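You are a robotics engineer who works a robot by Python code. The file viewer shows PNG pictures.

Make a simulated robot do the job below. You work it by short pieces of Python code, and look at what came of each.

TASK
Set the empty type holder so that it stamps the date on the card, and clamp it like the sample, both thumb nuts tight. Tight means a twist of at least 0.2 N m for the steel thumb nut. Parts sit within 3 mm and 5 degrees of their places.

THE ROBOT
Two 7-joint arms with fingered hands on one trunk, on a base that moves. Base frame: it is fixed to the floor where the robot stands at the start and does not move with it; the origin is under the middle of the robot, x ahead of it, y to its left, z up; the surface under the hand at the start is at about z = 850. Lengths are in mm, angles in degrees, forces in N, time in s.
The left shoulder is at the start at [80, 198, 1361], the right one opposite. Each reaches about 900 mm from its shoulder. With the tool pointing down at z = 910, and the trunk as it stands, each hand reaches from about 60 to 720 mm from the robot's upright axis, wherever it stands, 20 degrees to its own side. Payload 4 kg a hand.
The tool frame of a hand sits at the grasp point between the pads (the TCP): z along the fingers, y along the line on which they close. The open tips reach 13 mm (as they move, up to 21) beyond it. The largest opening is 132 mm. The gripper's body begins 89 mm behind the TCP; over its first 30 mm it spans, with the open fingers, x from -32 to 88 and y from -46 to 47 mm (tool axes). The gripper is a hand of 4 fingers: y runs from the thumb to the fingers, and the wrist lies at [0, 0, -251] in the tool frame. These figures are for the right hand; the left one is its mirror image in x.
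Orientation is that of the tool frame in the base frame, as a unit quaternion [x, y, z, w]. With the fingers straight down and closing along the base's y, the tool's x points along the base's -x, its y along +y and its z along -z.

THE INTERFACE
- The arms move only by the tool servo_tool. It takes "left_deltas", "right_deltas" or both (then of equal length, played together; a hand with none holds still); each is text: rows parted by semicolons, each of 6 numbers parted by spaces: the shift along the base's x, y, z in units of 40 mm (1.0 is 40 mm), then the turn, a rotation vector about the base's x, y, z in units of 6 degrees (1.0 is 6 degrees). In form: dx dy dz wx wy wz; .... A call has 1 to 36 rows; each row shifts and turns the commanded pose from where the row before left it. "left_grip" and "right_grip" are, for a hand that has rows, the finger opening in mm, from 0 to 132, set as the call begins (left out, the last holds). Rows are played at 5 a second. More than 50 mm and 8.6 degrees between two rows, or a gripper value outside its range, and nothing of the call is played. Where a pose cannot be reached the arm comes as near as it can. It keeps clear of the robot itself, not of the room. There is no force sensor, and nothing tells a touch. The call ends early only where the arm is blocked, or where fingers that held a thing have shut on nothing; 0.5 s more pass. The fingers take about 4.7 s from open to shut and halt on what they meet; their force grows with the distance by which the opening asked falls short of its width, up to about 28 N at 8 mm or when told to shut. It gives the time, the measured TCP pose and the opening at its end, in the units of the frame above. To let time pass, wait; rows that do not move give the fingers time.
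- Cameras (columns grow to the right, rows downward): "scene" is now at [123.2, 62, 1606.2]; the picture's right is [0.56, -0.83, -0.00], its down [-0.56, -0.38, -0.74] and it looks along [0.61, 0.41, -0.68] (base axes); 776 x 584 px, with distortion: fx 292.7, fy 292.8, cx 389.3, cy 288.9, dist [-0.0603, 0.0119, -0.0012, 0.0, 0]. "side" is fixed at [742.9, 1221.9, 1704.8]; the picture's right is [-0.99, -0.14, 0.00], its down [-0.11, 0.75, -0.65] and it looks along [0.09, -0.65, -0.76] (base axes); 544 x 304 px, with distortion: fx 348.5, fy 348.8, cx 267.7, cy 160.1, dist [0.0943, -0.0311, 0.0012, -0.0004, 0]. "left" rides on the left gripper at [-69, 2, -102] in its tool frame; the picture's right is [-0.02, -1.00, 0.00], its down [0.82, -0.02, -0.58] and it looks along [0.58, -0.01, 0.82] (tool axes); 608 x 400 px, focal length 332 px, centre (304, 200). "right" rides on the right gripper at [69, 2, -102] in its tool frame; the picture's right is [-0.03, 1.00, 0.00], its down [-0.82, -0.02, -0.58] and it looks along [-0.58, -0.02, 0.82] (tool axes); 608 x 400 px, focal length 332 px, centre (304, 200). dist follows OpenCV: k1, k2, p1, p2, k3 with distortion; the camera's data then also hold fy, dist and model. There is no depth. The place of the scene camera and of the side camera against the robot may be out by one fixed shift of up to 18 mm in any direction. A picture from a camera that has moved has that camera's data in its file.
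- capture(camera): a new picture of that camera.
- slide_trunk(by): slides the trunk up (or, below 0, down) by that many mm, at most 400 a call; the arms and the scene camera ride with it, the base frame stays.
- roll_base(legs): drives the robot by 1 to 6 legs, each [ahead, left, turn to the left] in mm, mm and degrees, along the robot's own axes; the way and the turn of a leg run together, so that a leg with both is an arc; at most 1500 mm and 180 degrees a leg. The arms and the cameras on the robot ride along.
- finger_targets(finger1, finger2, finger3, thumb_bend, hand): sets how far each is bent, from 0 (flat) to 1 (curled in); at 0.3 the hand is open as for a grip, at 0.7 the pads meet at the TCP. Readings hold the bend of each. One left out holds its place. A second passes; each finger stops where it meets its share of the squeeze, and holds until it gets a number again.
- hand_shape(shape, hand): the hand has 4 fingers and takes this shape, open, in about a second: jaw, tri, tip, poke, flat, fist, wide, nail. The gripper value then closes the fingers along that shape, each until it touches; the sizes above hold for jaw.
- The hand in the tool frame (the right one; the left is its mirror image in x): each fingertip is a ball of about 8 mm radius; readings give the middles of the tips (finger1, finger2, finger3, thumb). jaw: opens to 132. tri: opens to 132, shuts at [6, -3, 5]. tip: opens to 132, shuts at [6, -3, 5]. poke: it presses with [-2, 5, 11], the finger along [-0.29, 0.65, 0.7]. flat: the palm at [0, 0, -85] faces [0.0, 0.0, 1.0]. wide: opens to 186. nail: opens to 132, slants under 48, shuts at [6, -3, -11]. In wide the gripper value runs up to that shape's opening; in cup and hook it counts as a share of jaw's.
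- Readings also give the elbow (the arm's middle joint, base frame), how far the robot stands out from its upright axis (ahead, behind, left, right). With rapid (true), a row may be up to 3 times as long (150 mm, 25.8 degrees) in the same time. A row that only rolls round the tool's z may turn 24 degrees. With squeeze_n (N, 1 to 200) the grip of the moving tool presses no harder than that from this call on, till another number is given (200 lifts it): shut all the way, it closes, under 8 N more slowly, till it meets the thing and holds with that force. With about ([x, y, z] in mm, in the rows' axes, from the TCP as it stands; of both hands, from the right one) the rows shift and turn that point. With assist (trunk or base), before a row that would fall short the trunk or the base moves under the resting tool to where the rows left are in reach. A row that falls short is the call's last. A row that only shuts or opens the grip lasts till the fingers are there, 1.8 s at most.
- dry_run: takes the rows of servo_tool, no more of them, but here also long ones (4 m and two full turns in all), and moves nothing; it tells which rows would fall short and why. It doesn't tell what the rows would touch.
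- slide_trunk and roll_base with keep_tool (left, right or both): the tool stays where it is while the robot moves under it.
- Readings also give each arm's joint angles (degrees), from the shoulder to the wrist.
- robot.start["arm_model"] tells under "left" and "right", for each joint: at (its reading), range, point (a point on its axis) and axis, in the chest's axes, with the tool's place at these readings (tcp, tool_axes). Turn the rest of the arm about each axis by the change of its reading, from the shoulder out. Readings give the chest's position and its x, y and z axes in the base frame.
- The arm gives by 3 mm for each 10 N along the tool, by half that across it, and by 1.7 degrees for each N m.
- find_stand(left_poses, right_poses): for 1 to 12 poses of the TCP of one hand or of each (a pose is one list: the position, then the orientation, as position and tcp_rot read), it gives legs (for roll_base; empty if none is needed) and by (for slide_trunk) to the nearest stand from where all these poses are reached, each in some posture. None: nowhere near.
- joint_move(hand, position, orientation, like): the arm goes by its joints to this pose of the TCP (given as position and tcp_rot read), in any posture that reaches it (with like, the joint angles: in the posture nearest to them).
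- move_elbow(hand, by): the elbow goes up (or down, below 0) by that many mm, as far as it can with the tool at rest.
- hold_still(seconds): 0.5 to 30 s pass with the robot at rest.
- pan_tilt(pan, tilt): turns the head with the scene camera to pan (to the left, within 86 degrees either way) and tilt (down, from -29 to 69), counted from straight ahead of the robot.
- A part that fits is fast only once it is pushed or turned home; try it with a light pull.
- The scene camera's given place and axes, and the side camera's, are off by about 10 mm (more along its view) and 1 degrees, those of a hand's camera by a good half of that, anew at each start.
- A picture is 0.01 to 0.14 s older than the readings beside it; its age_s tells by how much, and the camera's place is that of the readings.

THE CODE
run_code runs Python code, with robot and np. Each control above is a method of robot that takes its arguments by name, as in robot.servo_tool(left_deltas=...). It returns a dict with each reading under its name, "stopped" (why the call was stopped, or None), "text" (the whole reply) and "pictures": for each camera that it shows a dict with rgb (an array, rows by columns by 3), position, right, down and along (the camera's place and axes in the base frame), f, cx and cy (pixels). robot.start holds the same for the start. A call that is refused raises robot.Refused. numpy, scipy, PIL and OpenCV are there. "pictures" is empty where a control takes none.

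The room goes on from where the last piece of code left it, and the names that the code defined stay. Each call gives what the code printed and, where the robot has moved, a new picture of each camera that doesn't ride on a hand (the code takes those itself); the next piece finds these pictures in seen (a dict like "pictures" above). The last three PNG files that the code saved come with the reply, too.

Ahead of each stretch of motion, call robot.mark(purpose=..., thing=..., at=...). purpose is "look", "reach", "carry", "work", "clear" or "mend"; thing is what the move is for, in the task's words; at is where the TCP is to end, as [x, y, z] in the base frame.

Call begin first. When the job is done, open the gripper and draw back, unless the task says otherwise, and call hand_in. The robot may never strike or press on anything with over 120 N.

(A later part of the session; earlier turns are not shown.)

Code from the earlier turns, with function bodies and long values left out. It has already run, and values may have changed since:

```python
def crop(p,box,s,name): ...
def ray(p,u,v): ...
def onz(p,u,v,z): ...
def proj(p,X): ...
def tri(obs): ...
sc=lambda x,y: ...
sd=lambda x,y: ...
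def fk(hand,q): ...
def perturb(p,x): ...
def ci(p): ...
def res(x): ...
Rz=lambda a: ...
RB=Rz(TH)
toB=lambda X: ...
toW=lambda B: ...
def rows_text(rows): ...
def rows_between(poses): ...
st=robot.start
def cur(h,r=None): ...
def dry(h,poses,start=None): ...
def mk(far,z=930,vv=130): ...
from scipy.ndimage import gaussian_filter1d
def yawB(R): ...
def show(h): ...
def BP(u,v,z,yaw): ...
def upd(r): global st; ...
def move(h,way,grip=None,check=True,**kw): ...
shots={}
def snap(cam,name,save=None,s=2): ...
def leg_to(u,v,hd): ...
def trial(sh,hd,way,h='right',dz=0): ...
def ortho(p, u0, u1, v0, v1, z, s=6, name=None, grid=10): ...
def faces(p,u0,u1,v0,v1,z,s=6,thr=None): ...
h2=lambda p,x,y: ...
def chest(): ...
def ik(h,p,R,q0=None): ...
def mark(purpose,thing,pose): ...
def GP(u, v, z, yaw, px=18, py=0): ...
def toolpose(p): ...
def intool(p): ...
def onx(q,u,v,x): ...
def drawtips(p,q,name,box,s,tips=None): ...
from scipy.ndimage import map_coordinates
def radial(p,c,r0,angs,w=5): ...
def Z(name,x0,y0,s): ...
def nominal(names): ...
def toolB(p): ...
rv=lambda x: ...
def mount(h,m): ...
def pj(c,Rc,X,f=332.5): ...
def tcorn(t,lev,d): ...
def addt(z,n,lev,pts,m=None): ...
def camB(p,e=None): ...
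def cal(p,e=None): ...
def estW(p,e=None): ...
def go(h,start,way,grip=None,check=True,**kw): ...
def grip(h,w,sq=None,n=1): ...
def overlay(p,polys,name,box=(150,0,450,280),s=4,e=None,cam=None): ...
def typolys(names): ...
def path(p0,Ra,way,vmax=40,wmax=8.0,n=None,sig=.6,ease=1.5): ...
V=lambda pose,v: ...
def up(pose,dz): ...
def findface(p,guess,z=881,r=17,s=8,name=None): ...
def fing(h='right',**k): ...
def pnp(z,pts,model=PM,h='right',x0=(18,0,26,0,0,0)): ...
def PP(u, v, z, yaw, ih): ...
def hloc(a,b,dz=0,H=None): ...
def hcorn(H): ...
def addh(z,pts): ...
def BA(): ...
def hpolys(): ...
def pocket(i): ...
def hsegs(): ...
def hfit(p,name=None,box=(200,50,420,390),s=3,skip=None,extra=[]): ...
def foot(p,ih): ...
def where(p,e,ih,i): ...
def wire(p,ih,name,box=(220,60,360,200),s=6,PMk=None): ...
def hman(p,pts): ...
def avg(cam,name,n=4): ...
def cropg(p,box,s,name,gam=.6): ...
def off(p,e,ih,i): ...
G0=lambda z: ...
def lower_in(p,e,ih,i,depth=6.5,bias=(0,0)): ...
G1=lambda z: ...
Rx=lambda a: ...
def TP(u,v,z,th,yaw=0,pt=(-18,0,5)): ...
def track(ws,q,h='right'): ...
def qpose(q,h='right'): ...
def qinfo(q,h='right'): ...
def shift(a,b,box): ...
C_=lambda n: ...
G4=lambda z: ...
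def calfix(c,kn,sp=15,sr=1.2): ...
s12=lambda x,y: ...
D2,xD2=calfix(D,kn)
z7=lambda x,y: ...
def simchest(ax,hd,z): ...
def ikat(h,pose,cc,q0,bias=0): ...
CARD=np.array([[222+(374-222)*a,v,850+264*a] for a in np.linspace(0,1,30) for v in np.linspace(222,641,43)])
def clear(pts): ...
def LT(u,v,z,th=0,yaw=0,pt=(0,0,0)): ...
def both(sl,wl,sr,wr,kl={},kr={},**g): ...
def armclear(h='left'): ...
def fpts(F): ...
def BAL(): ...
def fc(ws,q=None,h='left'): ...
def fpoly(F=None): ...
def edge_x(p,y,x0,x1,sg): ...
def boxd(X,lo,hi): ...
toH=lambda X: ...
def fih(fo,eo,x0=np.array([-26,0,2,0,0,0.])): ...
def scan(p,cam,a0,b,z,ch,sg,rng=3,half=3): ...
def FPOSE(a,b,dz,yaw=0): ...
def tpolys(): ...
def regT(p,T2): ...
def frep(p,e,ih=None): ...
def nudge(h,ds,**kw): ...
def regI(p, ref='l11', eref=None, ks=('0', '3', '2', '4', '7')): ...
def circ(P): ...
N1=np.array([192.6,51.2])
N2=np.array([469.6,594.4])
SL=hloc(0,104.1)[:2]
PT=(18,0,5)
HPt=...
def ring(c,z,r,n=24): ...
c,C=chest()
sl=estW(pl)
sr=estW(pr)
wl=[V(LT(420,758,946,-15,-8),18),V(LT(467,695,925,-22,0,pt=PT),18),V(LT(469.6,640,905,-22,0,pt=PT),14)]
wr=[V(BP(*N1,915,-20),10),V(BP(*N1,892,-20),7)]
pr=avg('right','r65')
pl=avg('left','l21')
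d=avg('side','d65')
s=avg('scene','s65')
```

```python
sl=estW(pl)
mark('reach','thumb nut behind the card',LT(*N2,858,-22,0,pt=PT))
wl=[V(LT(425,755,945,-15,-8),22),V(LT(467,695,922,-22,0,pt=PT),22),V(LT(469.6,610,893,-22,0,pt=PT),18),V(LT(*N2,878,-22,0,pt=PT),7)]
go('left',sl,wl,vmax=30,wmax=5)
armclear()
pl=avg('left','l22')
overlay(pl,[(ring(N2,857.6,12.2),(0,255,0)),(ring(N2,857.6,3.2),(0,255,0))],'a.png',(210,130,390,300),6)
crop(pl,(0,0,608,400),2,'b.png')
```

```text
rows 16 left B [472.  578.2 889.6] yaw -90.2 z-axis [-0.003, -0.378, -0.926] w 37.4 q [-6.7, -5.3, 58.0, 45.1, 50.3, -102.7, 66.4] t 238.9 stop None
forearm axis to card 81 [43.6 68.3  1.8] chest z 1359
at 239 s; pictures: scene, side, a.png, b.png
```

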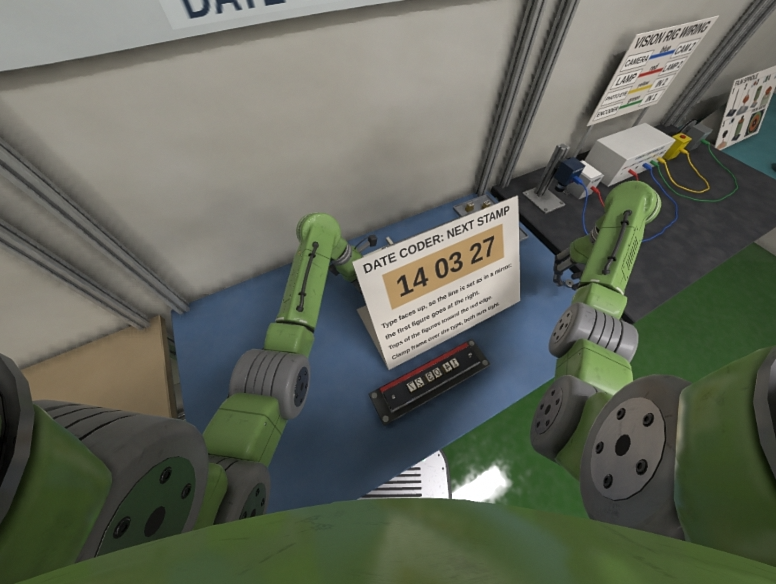

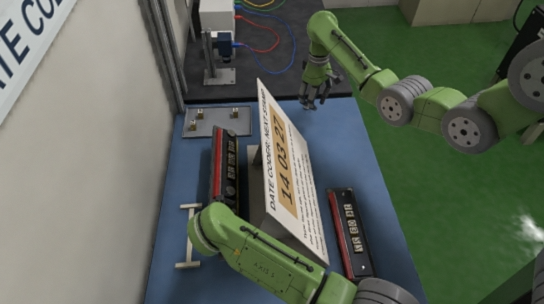

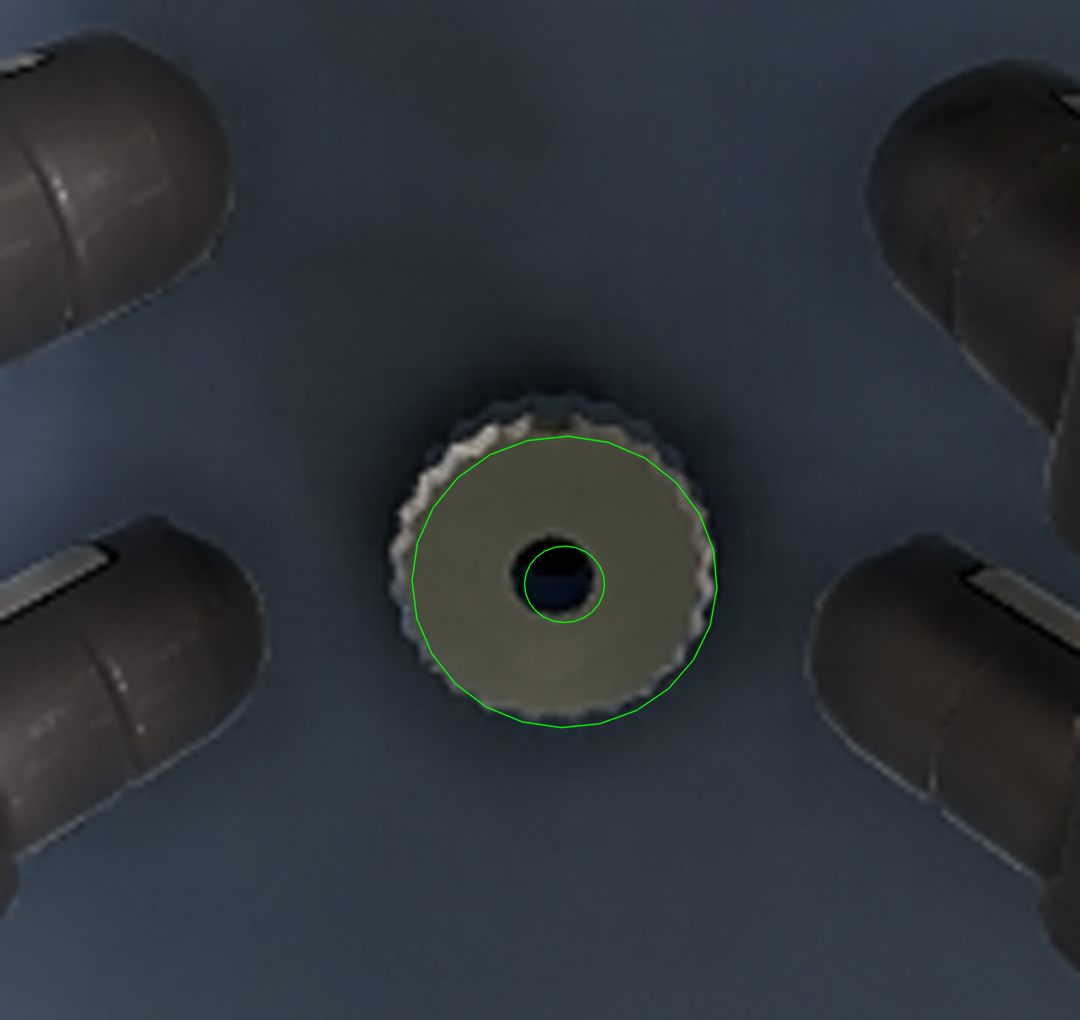

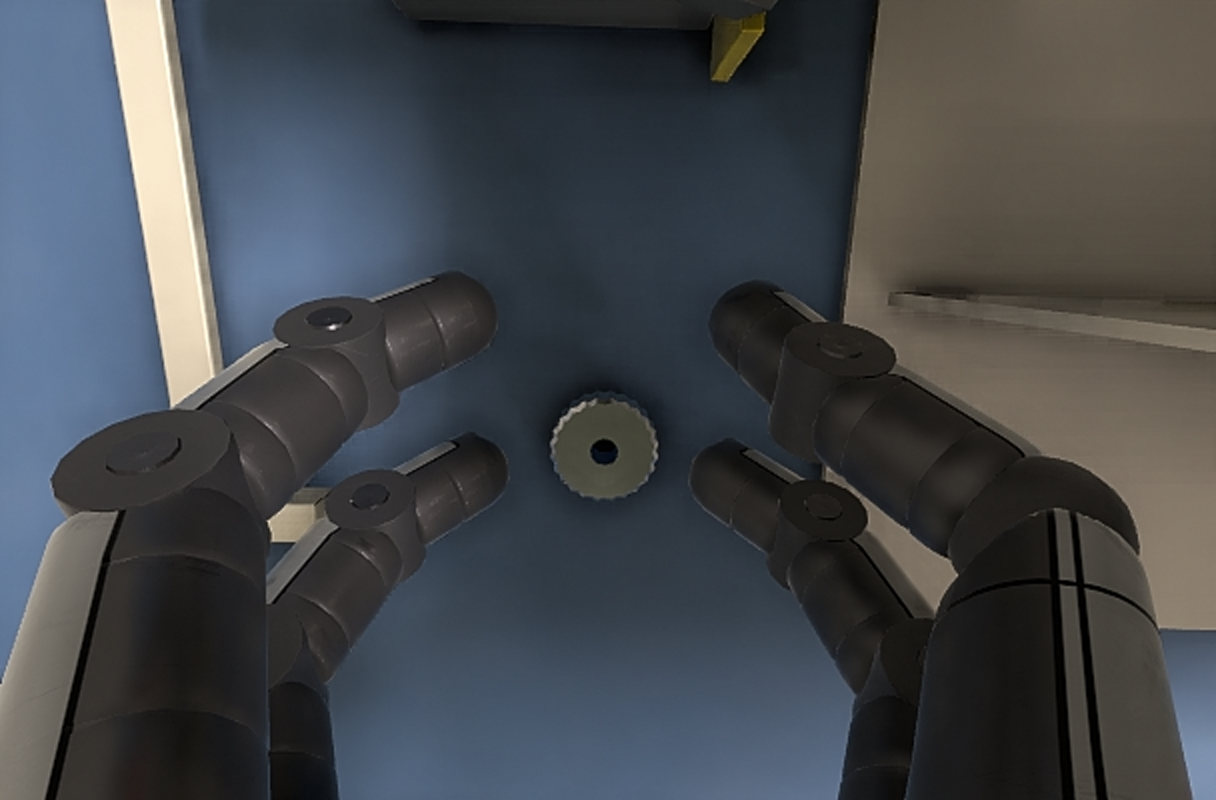

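```python
z=Z('l22',210,130,6);c=cal(pl)
n2=toB(onz(c,*z(552.5,575.5)[1:],857.6));print(n2,np.linalg.norm(onz(c,*z(389,565)[1:],856.9)-onz(c,*z(718,575)[1:],856.9)))
tips=np.array(st['left_fingertips']);print(tips)
go('left',estW(pl),[V(LT(*n2[:2],857.0,-22,0,pt=PT),3.5)])
armclear()
pl=avg('left','l23');t,R=toolB(pl);print(t+R@PT,st['left_fingertips'])
overlay(pl,[(ring(t+R@PT,857.6,12.2),(0,255,0)),(ring(t+R@PT,857.6,3.2),(0,255,0))],'a.png',(220,180,380,300),7)
```

```text
[470.5 593.7 857.6] 26.391459071270905
[[-17.9  27.2   5.5]
 [ 17.8  27.    5.2]
 [ 18.2 -26.8   5.2]
 [-18.7 -27.    4.7]]
rows 8 left B [472.3 579.  871.9] yaw -89.8 z-axis [0.003, -0.377, -0.926] w 37.5 q [-6.8, -4.7, 55.5, 44.5, 48.8, -99.3, 64.6] t 240.6 stop None
forearm axis to card 81 [ 45.8  65.2 -14.2] chest z 1358
[470.8 593.6 859.8] [[-17.9, 27.2, 5.5], [17.8, 27.0, 5.2], [18.2, -26.8, 5.2], [-18.7, -27.0, 4.7]]
at 241 s; pictures: scene, side, a.png
```

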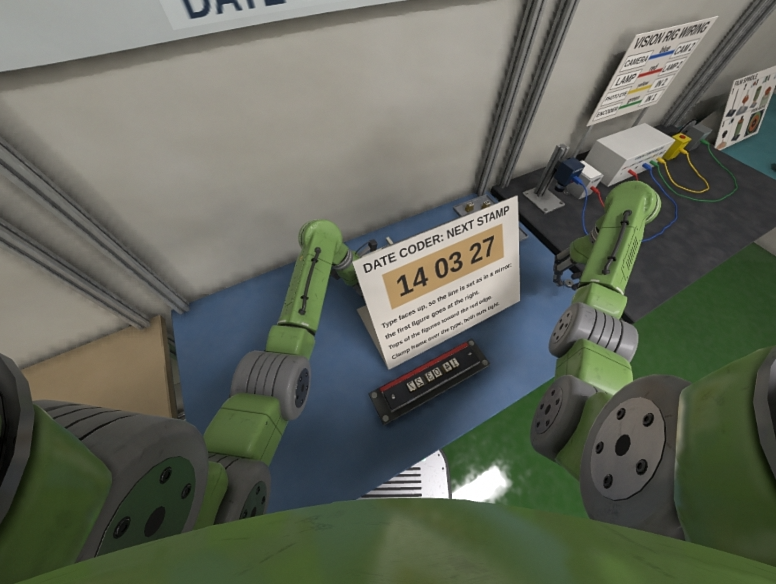

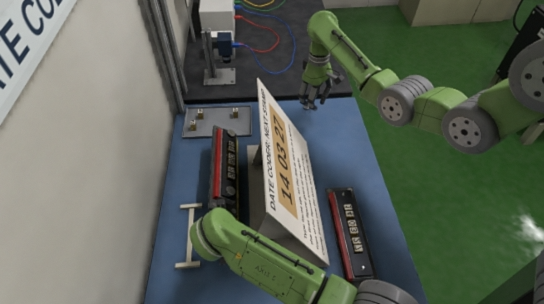

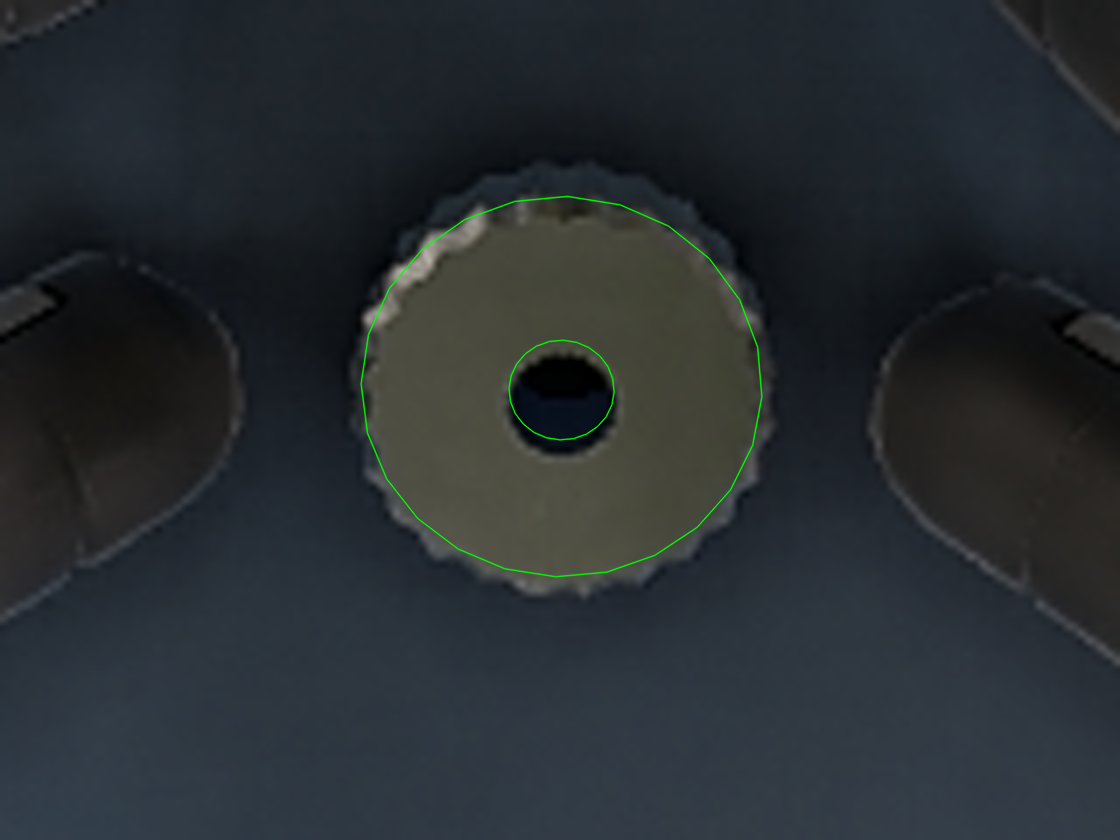

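```python
import re,json
def cmdoff(h):
    t=robot.dry_run(**{h+'_deltas':'0 0 0 0 0 0'})['text'];F=np.array(json.loads(re.search(r'\[\[.*\]\]',t).group(0)))
    p,R=cur(h);d=RB.T@(F.mean(0)-(p+R@np.mean(st[h+'_fingertips'],0)));print('commanded - measured',d);return d
cmdoff('left')
print(toolB(shots['l22'])[0],toolB(pl)[0])
z=Z('l23',220,180,7);c=cal(pl)
print(toB(onz(c,*z(561,404)[1:],857.6)),np.linalg.norm(onz(c,*z(350,385)[1:],856.9)-onz(c,*z(775,422)[1:],856.9)))
crop(pl,(0,0,608,400),2,'b.png')
for p in(shots['l22'],pl):
    cam=camB(p)
    def sc(u0,v,z,sg):
        ds=np.arange(-4,4,.1);G=np.array([[[u0+d,v+t,z] for t in np.linspace(-3,3,9)] for d in ds]).reshape(-1,3);px=pj(*cam,G)
        m=gaussian_filter1d(map_coordinates(p['rgb'][...,0].astype(float),[px[:,1],px[:,0]],order=1).reshape(len(ds),9).mean(1),2);return round(u0+ds[(sg*np.gradient(m)).argmax()],2)
    print(sc(416,530,851.7,-1),sc(566,530,857,1),sc(576,530,857,-1))
```

```text
commanded - measured [-1.2  1.3 -3.7]
[471.2 577.6 889. ] [470.9 578.9 871.2]
[470.8 594.6 857.6] 26.138523388958205
414.3 563.7 575.1
414.6 563.4 574.9
at 241 s; pictures: scene, side, b.png
```

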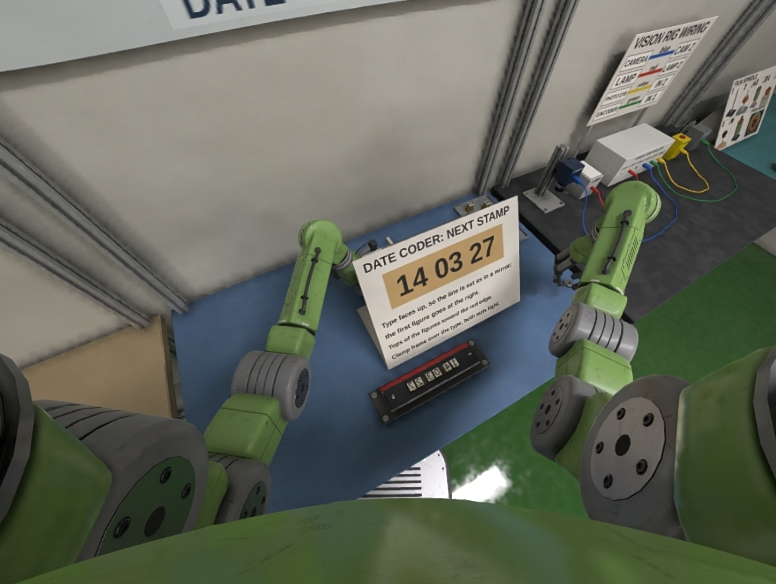

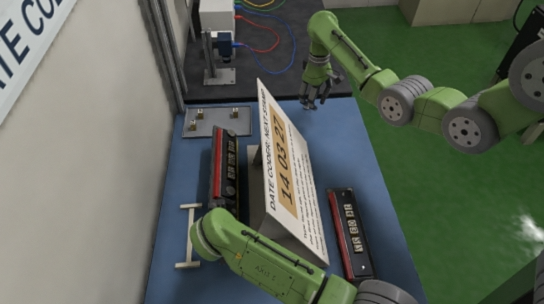

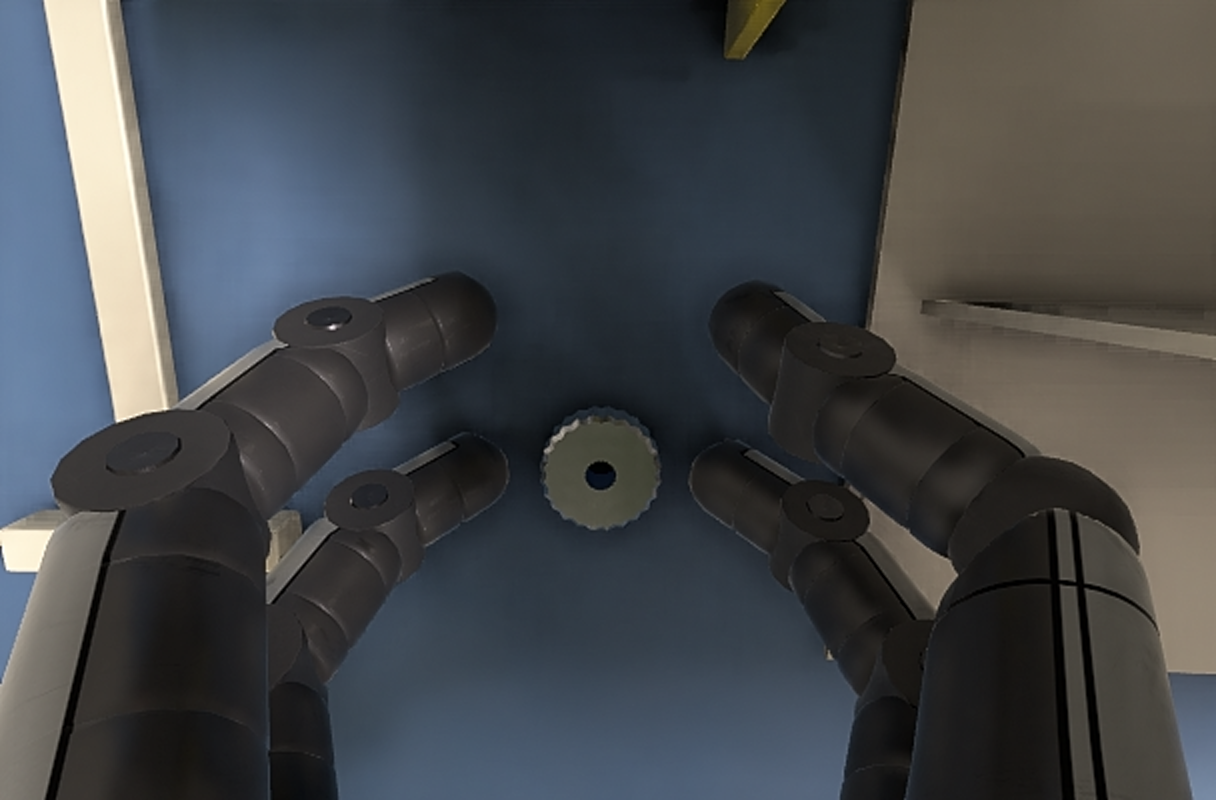

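```python
for b in[(140,148,200,175),(390,160,450,187),(160,232,212,262),(388,238,436,270)]: print(b,shift(shots['l22'],pl,b))
p2=avg('left','l23b');print(shift(pl,p2,(265,198,337,270)),toolB(p2)[0])
```

```text
(140, 148, 200, 175) [0.1, -0.05, 0.97]
(390, 160, 450, 187) [0.67, 0.47, 0.88]
(160, 232, 212, 262) [0.08, 0.01, 0.86]
(388, 238, 436, 270) [0.92, 0.31, 0.83]
[0.01, -0.0, 1.0] [470.9 578.9 871.2]
at 241 s; pictures: none, as the robot has not moved
```

```python
nudge('left',[(0,.4,-1),(0,.3,-.9)])
p0=pl;pl=avg('left','l24');t,R=toolB(pl);print(t+R@PT,st['left_fingertips']);cmdoff('left')
cam=camB(pl);p=pl;print(sc(416,530,851.7,-1),sc(566,530,857,1),sc(576,530,857,-1))
overlay(pl,[(ring(t+R@PT,857.6,12.2),(0,255,0)),(ring(t+R@PT,857.6,3.2),(0,255,0))],'a.png',(220,180,380,300),7)
```

```text
left B [472.5 579.1 871.8] yaw -89.7 z-axis [0.004, -0.379, -0.925] w 37.8 q [-6.7, -4.6, 55.4, 44.4, 48.8, -99.1, 64.5] t 241.3 stop None
[471.1 593.6 859.6] [[-17.9, 27.2, 5.5], [17.8, 27.0, 5.2], [18.2, -26.8, 5.2], [-18.7, -27.0, 4.7]]
commanded - measured [-1.7  2.1 -5.3]
414.6 563.6 575.1
at 241 s; pictures: scene, side, a.png
```

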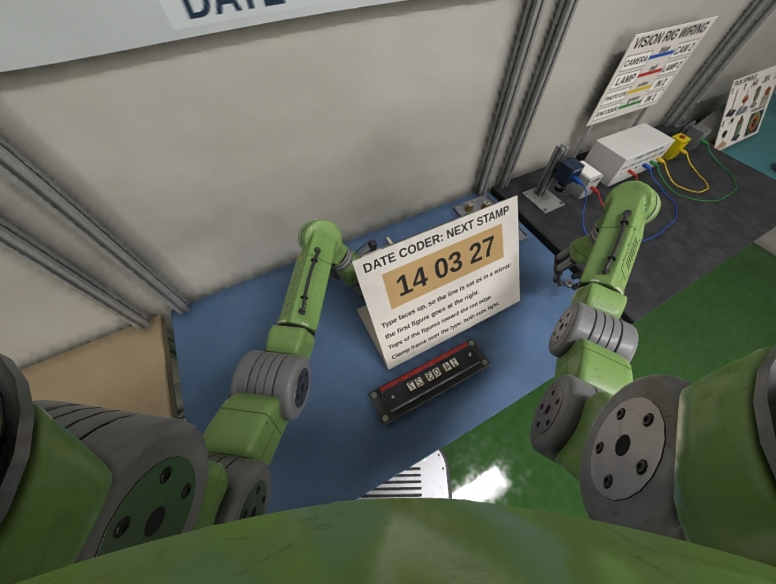

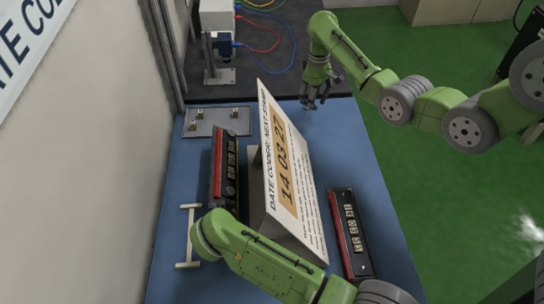

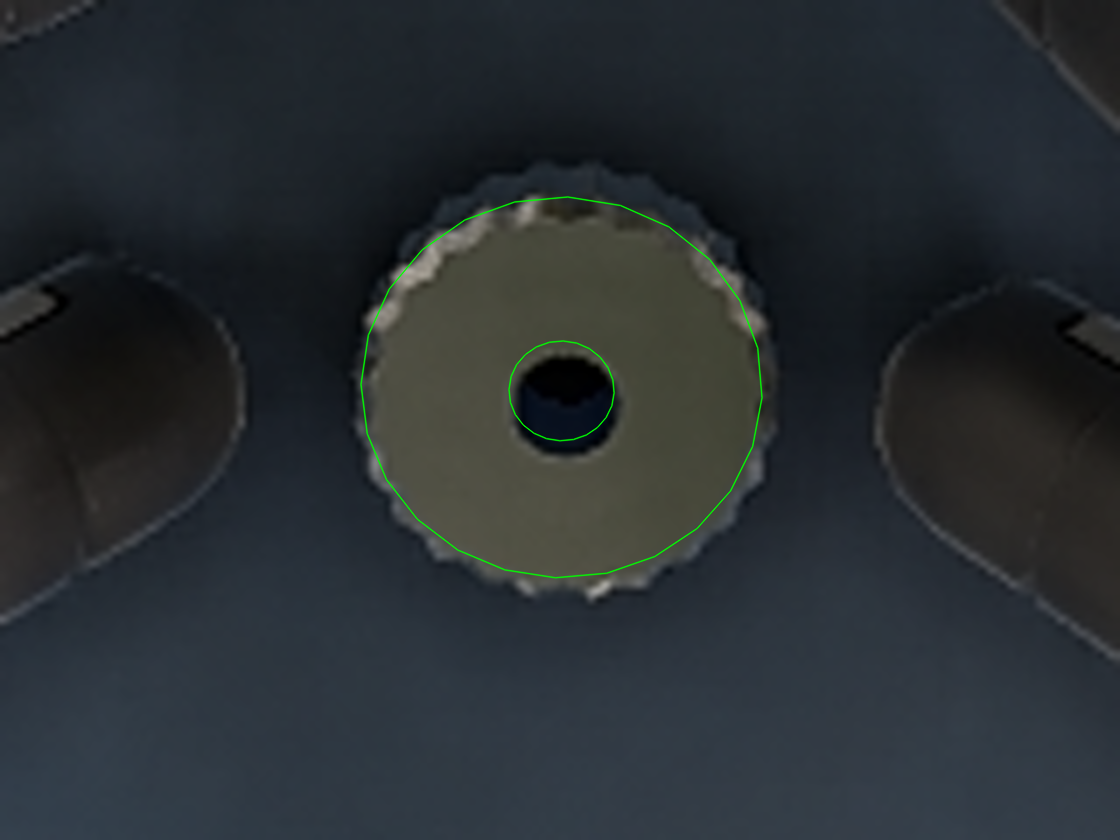

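```python
nudge('left',[(0,-.3,2),(0,-.3,1.8)])
pl=avg('left','l25');t,R=toolB(pl);print(t+R@PT,shift(shots['l24'],pl,(265,198,337,270)));cmdoff('left')
grip('left',0,12)
pl=avg('left','l26');t,R=toolB(pl);print(t+R@PT,shift(shots['l24'],pl,(280,215,322,260)))
overlay(pl,[(ring(t+R@PT,857.6,12.2),(0,255,0)),(ring(t+R@PT,857.6,3.2),(0,255,0))],'a.png',(220,130,380,300),6)
```

```text
left B [471.3 578.5 872.1] yaw -89.8 z-axis [0.002, -0.376, -0.927] w 36.9 q [-6.7, -4.7, 55.7, 44.5, 48.8, -99.4, 64.6] t 241.9 stop None
[470.3 593.3 860.4] [1.24, -0.88, 0.98]
commanded - measured [-0.2  1.9 -2. ]
w 8.0 [[-17.8, 6.3, 5.6], [17.8, 18.3, 4.9], [18.3, -19.8, 5.2], [-17.8, -6.7, 4.7]] t 247.1 None
[470.8 594.4 859.7] [0.64, -0.83, 0.98]
at 248 s; pictures: scene, side, a.png
```

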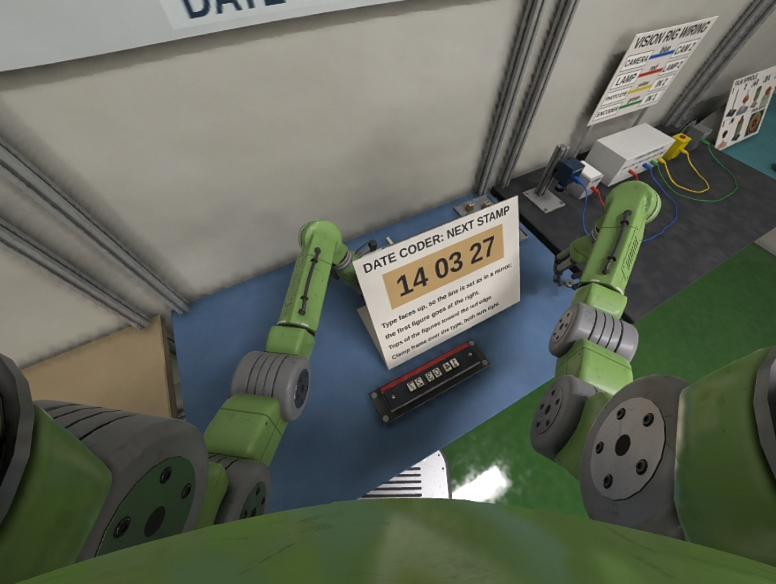

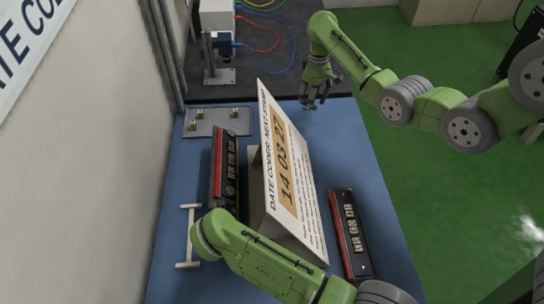

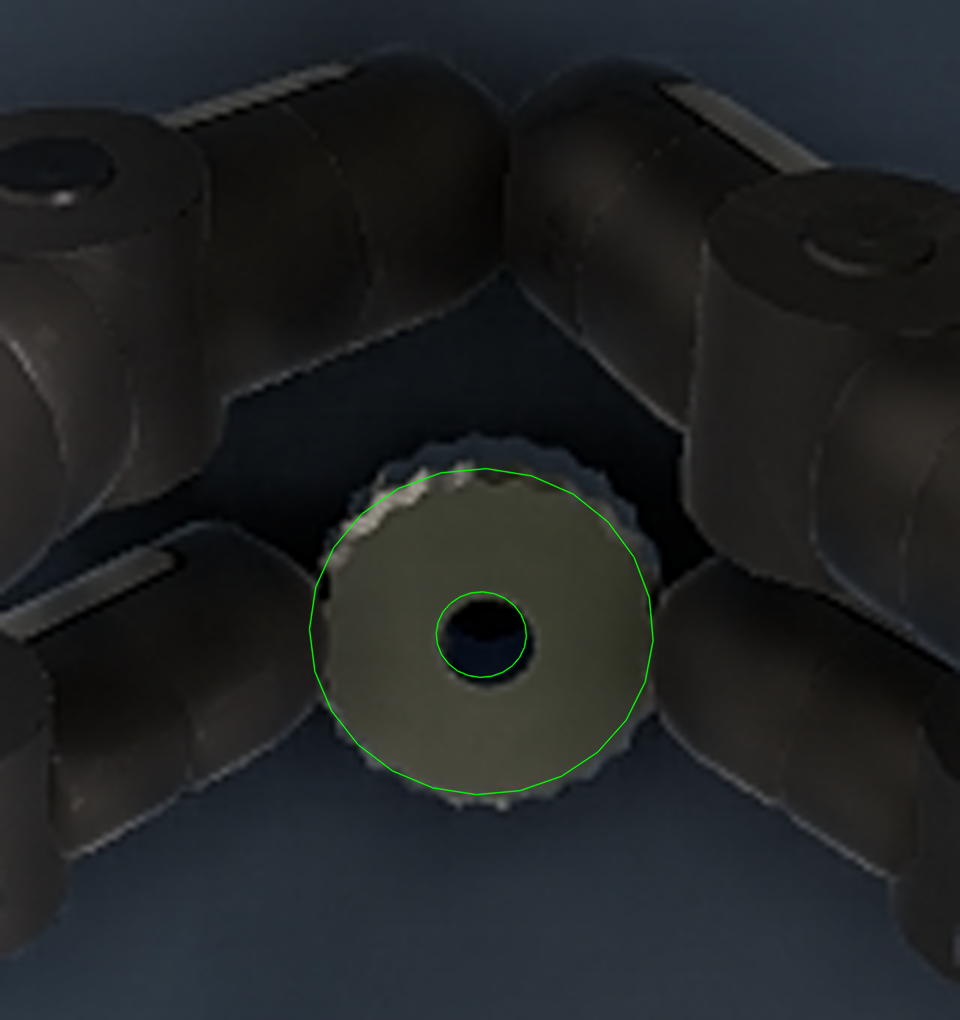

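```python
mark('carry','thumb nut behind the card',LT(*SL,915,-22,0,pt=PT))
s0=estW(pl)
go('left',s0,[V(up(s0,8),3.5),V(up(s0,22),7)])
pl=avg('left','l27');t,R=toolB(pl);print(t+R@PT,shift(shots['l26'],pl,(280,215,322,260)),st['left_fingertips'])
cropg(pl,(220,130,380,300),6,'a.png')
```

```text
rows 6 left B [470.8 580.  892.4] yaw -89.7 z-axis [0.002, -0.373, -0.928] w 7.7 q [-6.8, -6.0, 59.0, 45.2, 50.2, -102.9, 67.2] t 250.0 stop None
[469.5 594.8 880.7] [0.17, -0.33, 0.97] [[-17.8, 6.3, 5.6], [17.8, 18.3, 4.9], [18.3, -19.8, 5.2], [-17.8, -6.7, 4.7]]
at 251 s; pictures: scene, side, a.png
```

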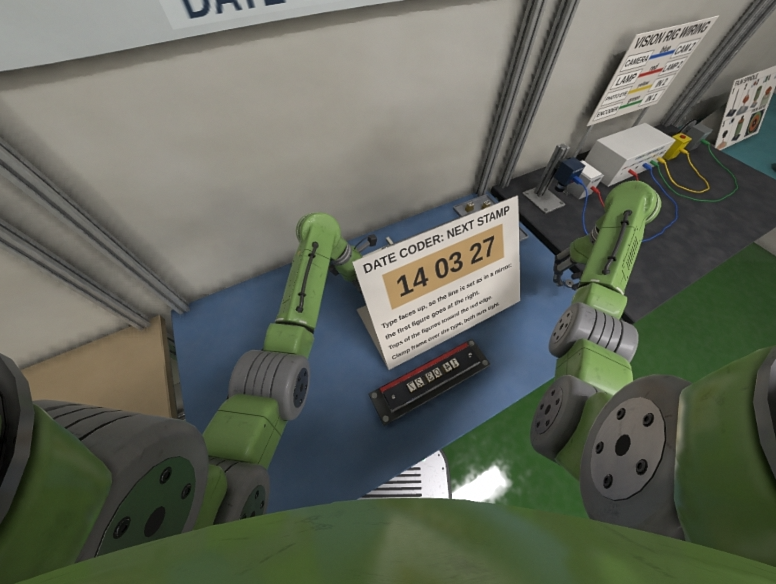

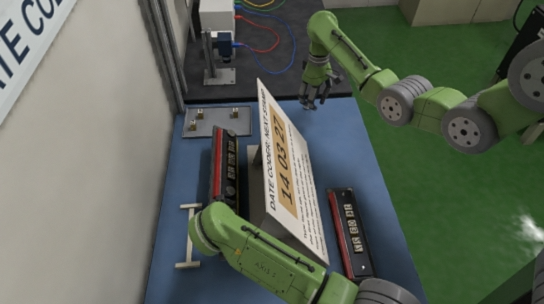

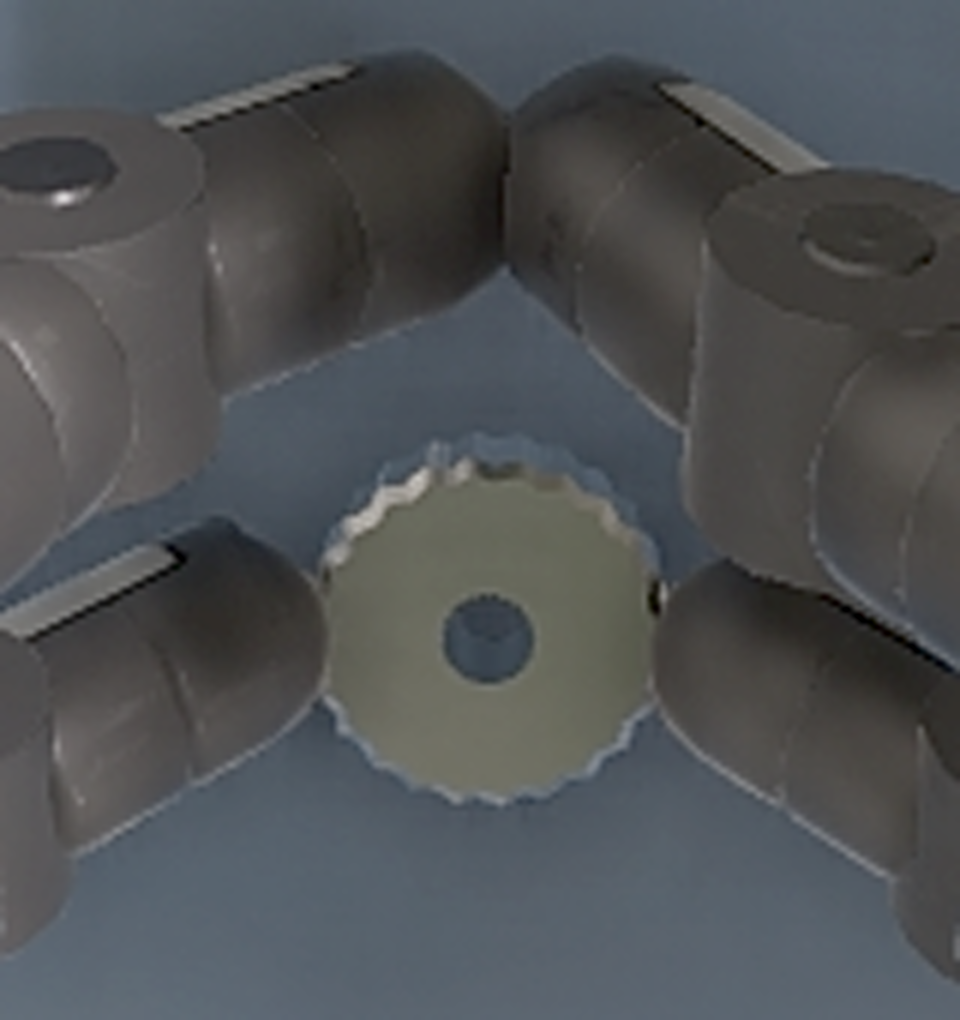

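```python
d=seen['side'];dc=perturb(d,xD2)
for px in[(527,143),(412,26),(543,300),(543,200)]: print(px,toB(onz(dc,*px,0)))
print(toB(onz(dc,497,72,850)))
leg=leg_to(-295,590,-14);print(leg)
s0=estW(pl)
wl=[V(LT(468,680,912,-22,0,pt=PT),22),V(LT(445,755,928,-22,-7,pt=PT),24),V(LT(400,785,932,-22,-13.4,pt=PT),22)]
ps=path(*s0,wl,vmax=30,wmax=5)
print(robot.dry_run(left_deltas=rows_text(rows_between(ps)))['text']);fc(wl)
# ride along
x,y,h=st['robot x, y, heading'];A=np.array([x,y,0.]);ride=[]
for f in np.linspace(0,1,12):
    th=leg[2]*f;B=A+Rz(h+th/2)@np.array([leg[0]*f,leg[1]*f,0])*np.sinc(np.radians(th/2)/np.pi)
    ride.append((B+Rz(th)@(wl[-1][0]-A),Rz(th)@wl[-1][1]));rr=toB(B+Rz(th)@(cur('right')[0]-A))
print(rr,toB(ride[-1][0]+ride[-1][1]@PT))
D=[]
for p,R in ps+ride:
    X=toB(p+HPt@R.T);D.append([np.linalg.norm(X[:,None]-CARD,axis=2).min(),boxd(X,[130,442,850],[187,688,898])])
print(np.array(D).T)
```

```text
(527, 143) [-1328.6  -440.9     0. ]
(412, 26) [-1107.9 -1910.5     0. ]
(543, 300) [-871.6  493.7    0. ]
(543, 200) [-1181.3   -22.9     0. ]
[-546.1  -75.5  850. ]
[-146.10031794758714, -265.16444670176145, 13.420941466514519]
every row is in reach
left fingertips at the last pose, as now bent (base frame): [[793.0, 980.0, 946.0], [806.0, 1013.0, 932.0], [768.0, 1014.0, 932.0], [780.0, 980.0, 945.0]]
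[468.  665.2 923.4] [   3.3  -15.8   62.    59.8   60.3 -118.5   68.2] res 0.0 card 150 [ 52.1 137.2  29.3] elbow [ 191.4  883.6 1107.1]
[443.2 740.3 939.4] [  13.1  -25.9   67.9   66.9   71.3 -132.4   62.7] res 0.0 card 212 [ 36.8 204.   42.9] elbow [ 163.8  908.3 1107.4]
[396.6 770.6 943.4] [  16.4  -37.8   73.4   73.4   76.7 -139.1   58.6] res 0.0 card 233 [ 24.7 225.   55.6] elbow [ 123.9  920.  1110.8]
[102.6   3.9 939. ] [157.6 697.1 932. ]
[[ 53.1  57.8  68.9  81.4  96.3  94.3  87.4  84.7  83.9  84.1  81.7  82.6  84.2  84.2  74.2  68.   66.6  70.4  74.1  60.7  51.2  48.   52.1  62.3  76.2]
 [224.6 225.  226.1 227.6 229.1 230.1 230.7 229.2 227.2 217.8 204.4 192.5 188.6 188.6 166.5 144.8 123.5 102.9  83.6  66.7  54.5  50.5  39.5  31.2  27.3]]
at 253 s; pictures: scene, side
```

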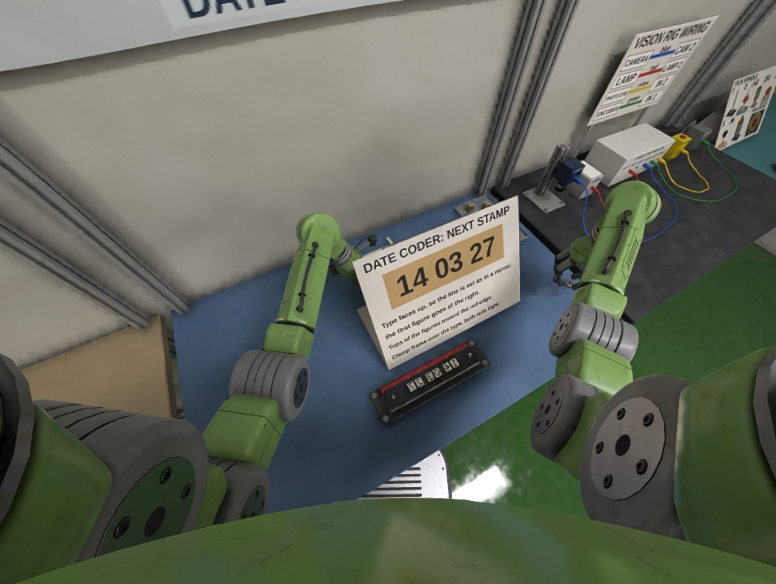

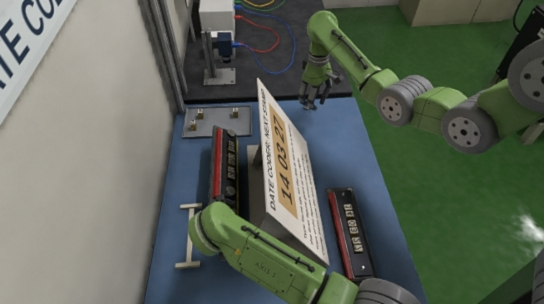

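```python
wl=[V(LT(468,680,912,-22,-3,pt=PT),22),V(LT(445,755,928,-22,-14,pt=PT),24),V(LT(402,782,932,-22,-23,pt=PT),22)]
go('left',s0,wl,vmax=30,wmax=5)
assert st['stopped'] is None
upd(robot.roll_base(legs=[leg]));show('left');show('right');print(st['robot x, y, heading'],toB([*st['robot x, y, heading'][:2],0]))
pl=avg('left','l28');pr=avg('right','r66')
print(shift(shots['l27'],pl,(280,215,322,260)))
overlay(pl,tpolys()+[(ring(SL,896.2,1.8),(255,0,0))],'a.png',(0,0,608,400),2)
overlay(pr,[(ring(N1,857.6,12.2),(0,255,0))],'b.png',(0,0,608,400),2)
```

```text
rows 12 left B [397.1 768.1 942.8] yaw -113.2 z-axis [-0.144, -0.34, -0.929] w 7.7 q [15.3, -38.9, 81.9, 62.8, 76.0, -139.3, 49.3] t 258.0 stop None
left B [157.9 676.2 944. ] yaw -99.5 z-axis [-0.061, -0.367, -0.928] w 7.7 q [15.4, -38.9, 82.1, 62.6, 76.4, -139.4, 49.3] t 260.8 stop None
right B [102.8  -1.  939.3] yaw -33.1 z-axis [-0.01, 0.007, -1.0] w 22.8 q [32.0, 21.6, 36.9, 47.2, 50.2, -135.0, -52.7] t 260.8 stop None
[153.7, 671.8, -1.1] [-292.6  592.9    0. ]
[-0.23, 0.82, 0.57]
at 263 s; pictures: scene, side, a.png, b.png
```

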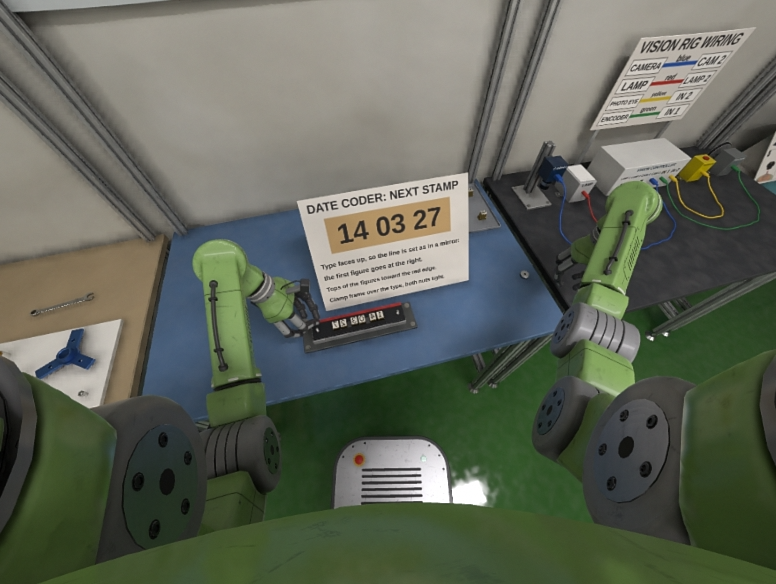

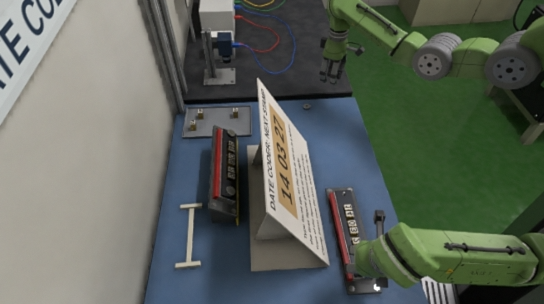

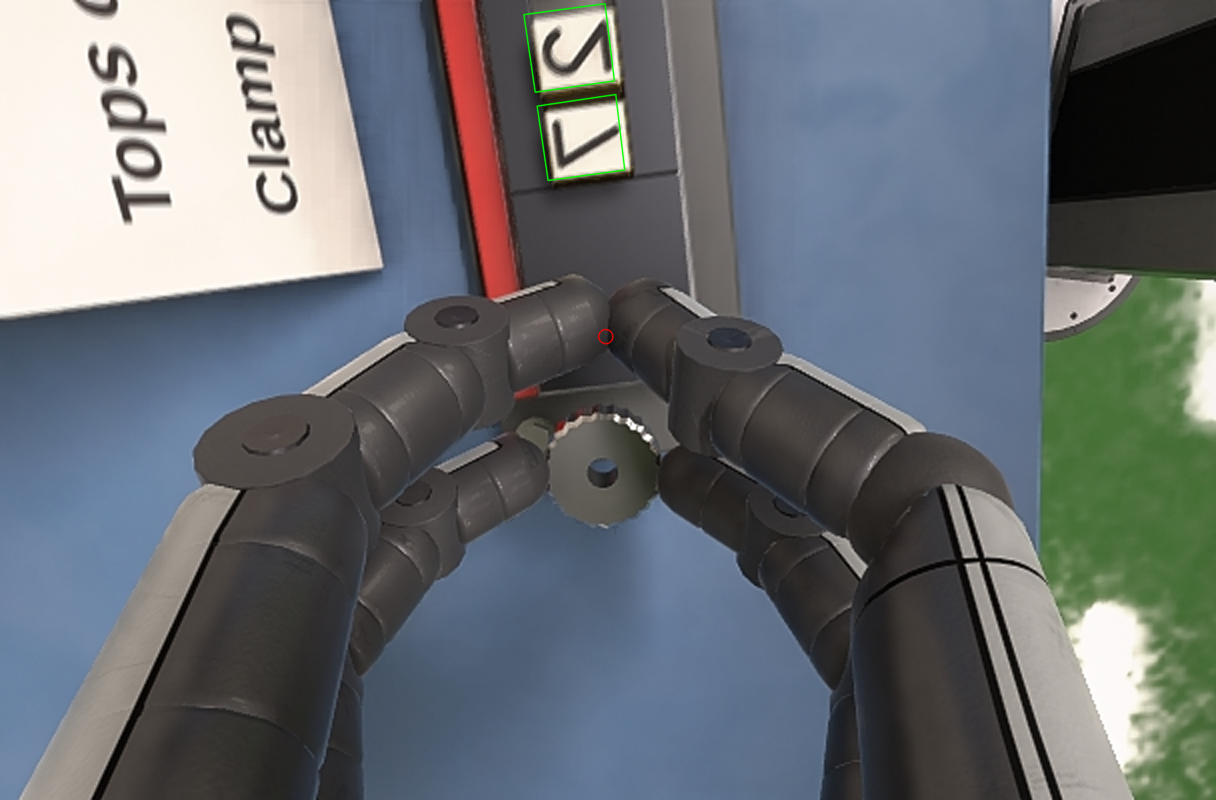

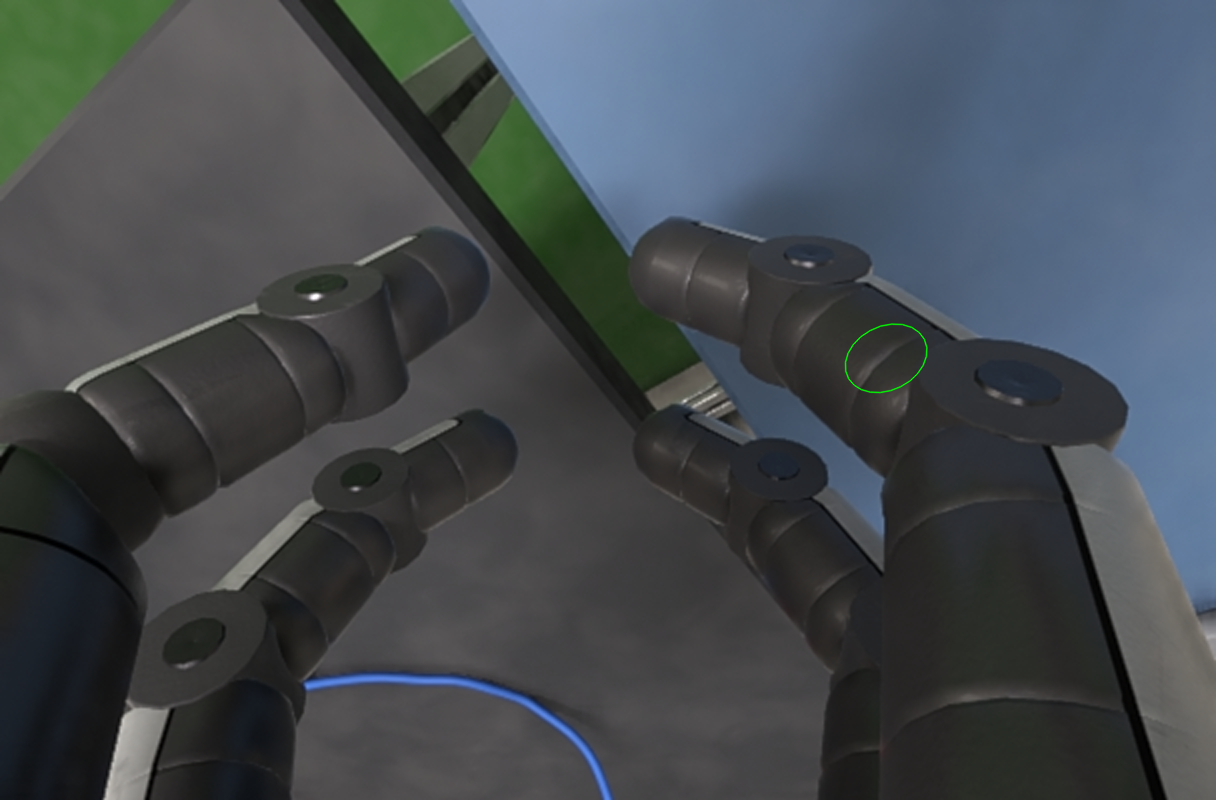

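```python
mark('reach','thumb nut at the right',BP(*N1,864.5,5))
go('right',estW(pr),[V(BP(N1[0]-3,N1[1]-1,908,5),18),V(BP(*N1,884,5),7)],wmax=7)
pr=avg('right','r67');cmdoff('right')
overlay(pr,[(ring(N1,857.6,12.2),(0,255,0)),(ring(N1,857.6,3.2),(0,255,0))],'a.png',(200,80,360,250),6)
```

```text
rows 11 right B [191.1  53.3 884. ] yaw 5.1 z-axis [0.0, 0.0, -1.0] w 22.8 q [22.0, 34.1, 18.3, 43.1, 39.4, -117.3, -91.6] t 266.0 stop None
commanded - measured [ 0.5 -0.6  1. ]
at 267 s; pictures: scene, side, a.png
```

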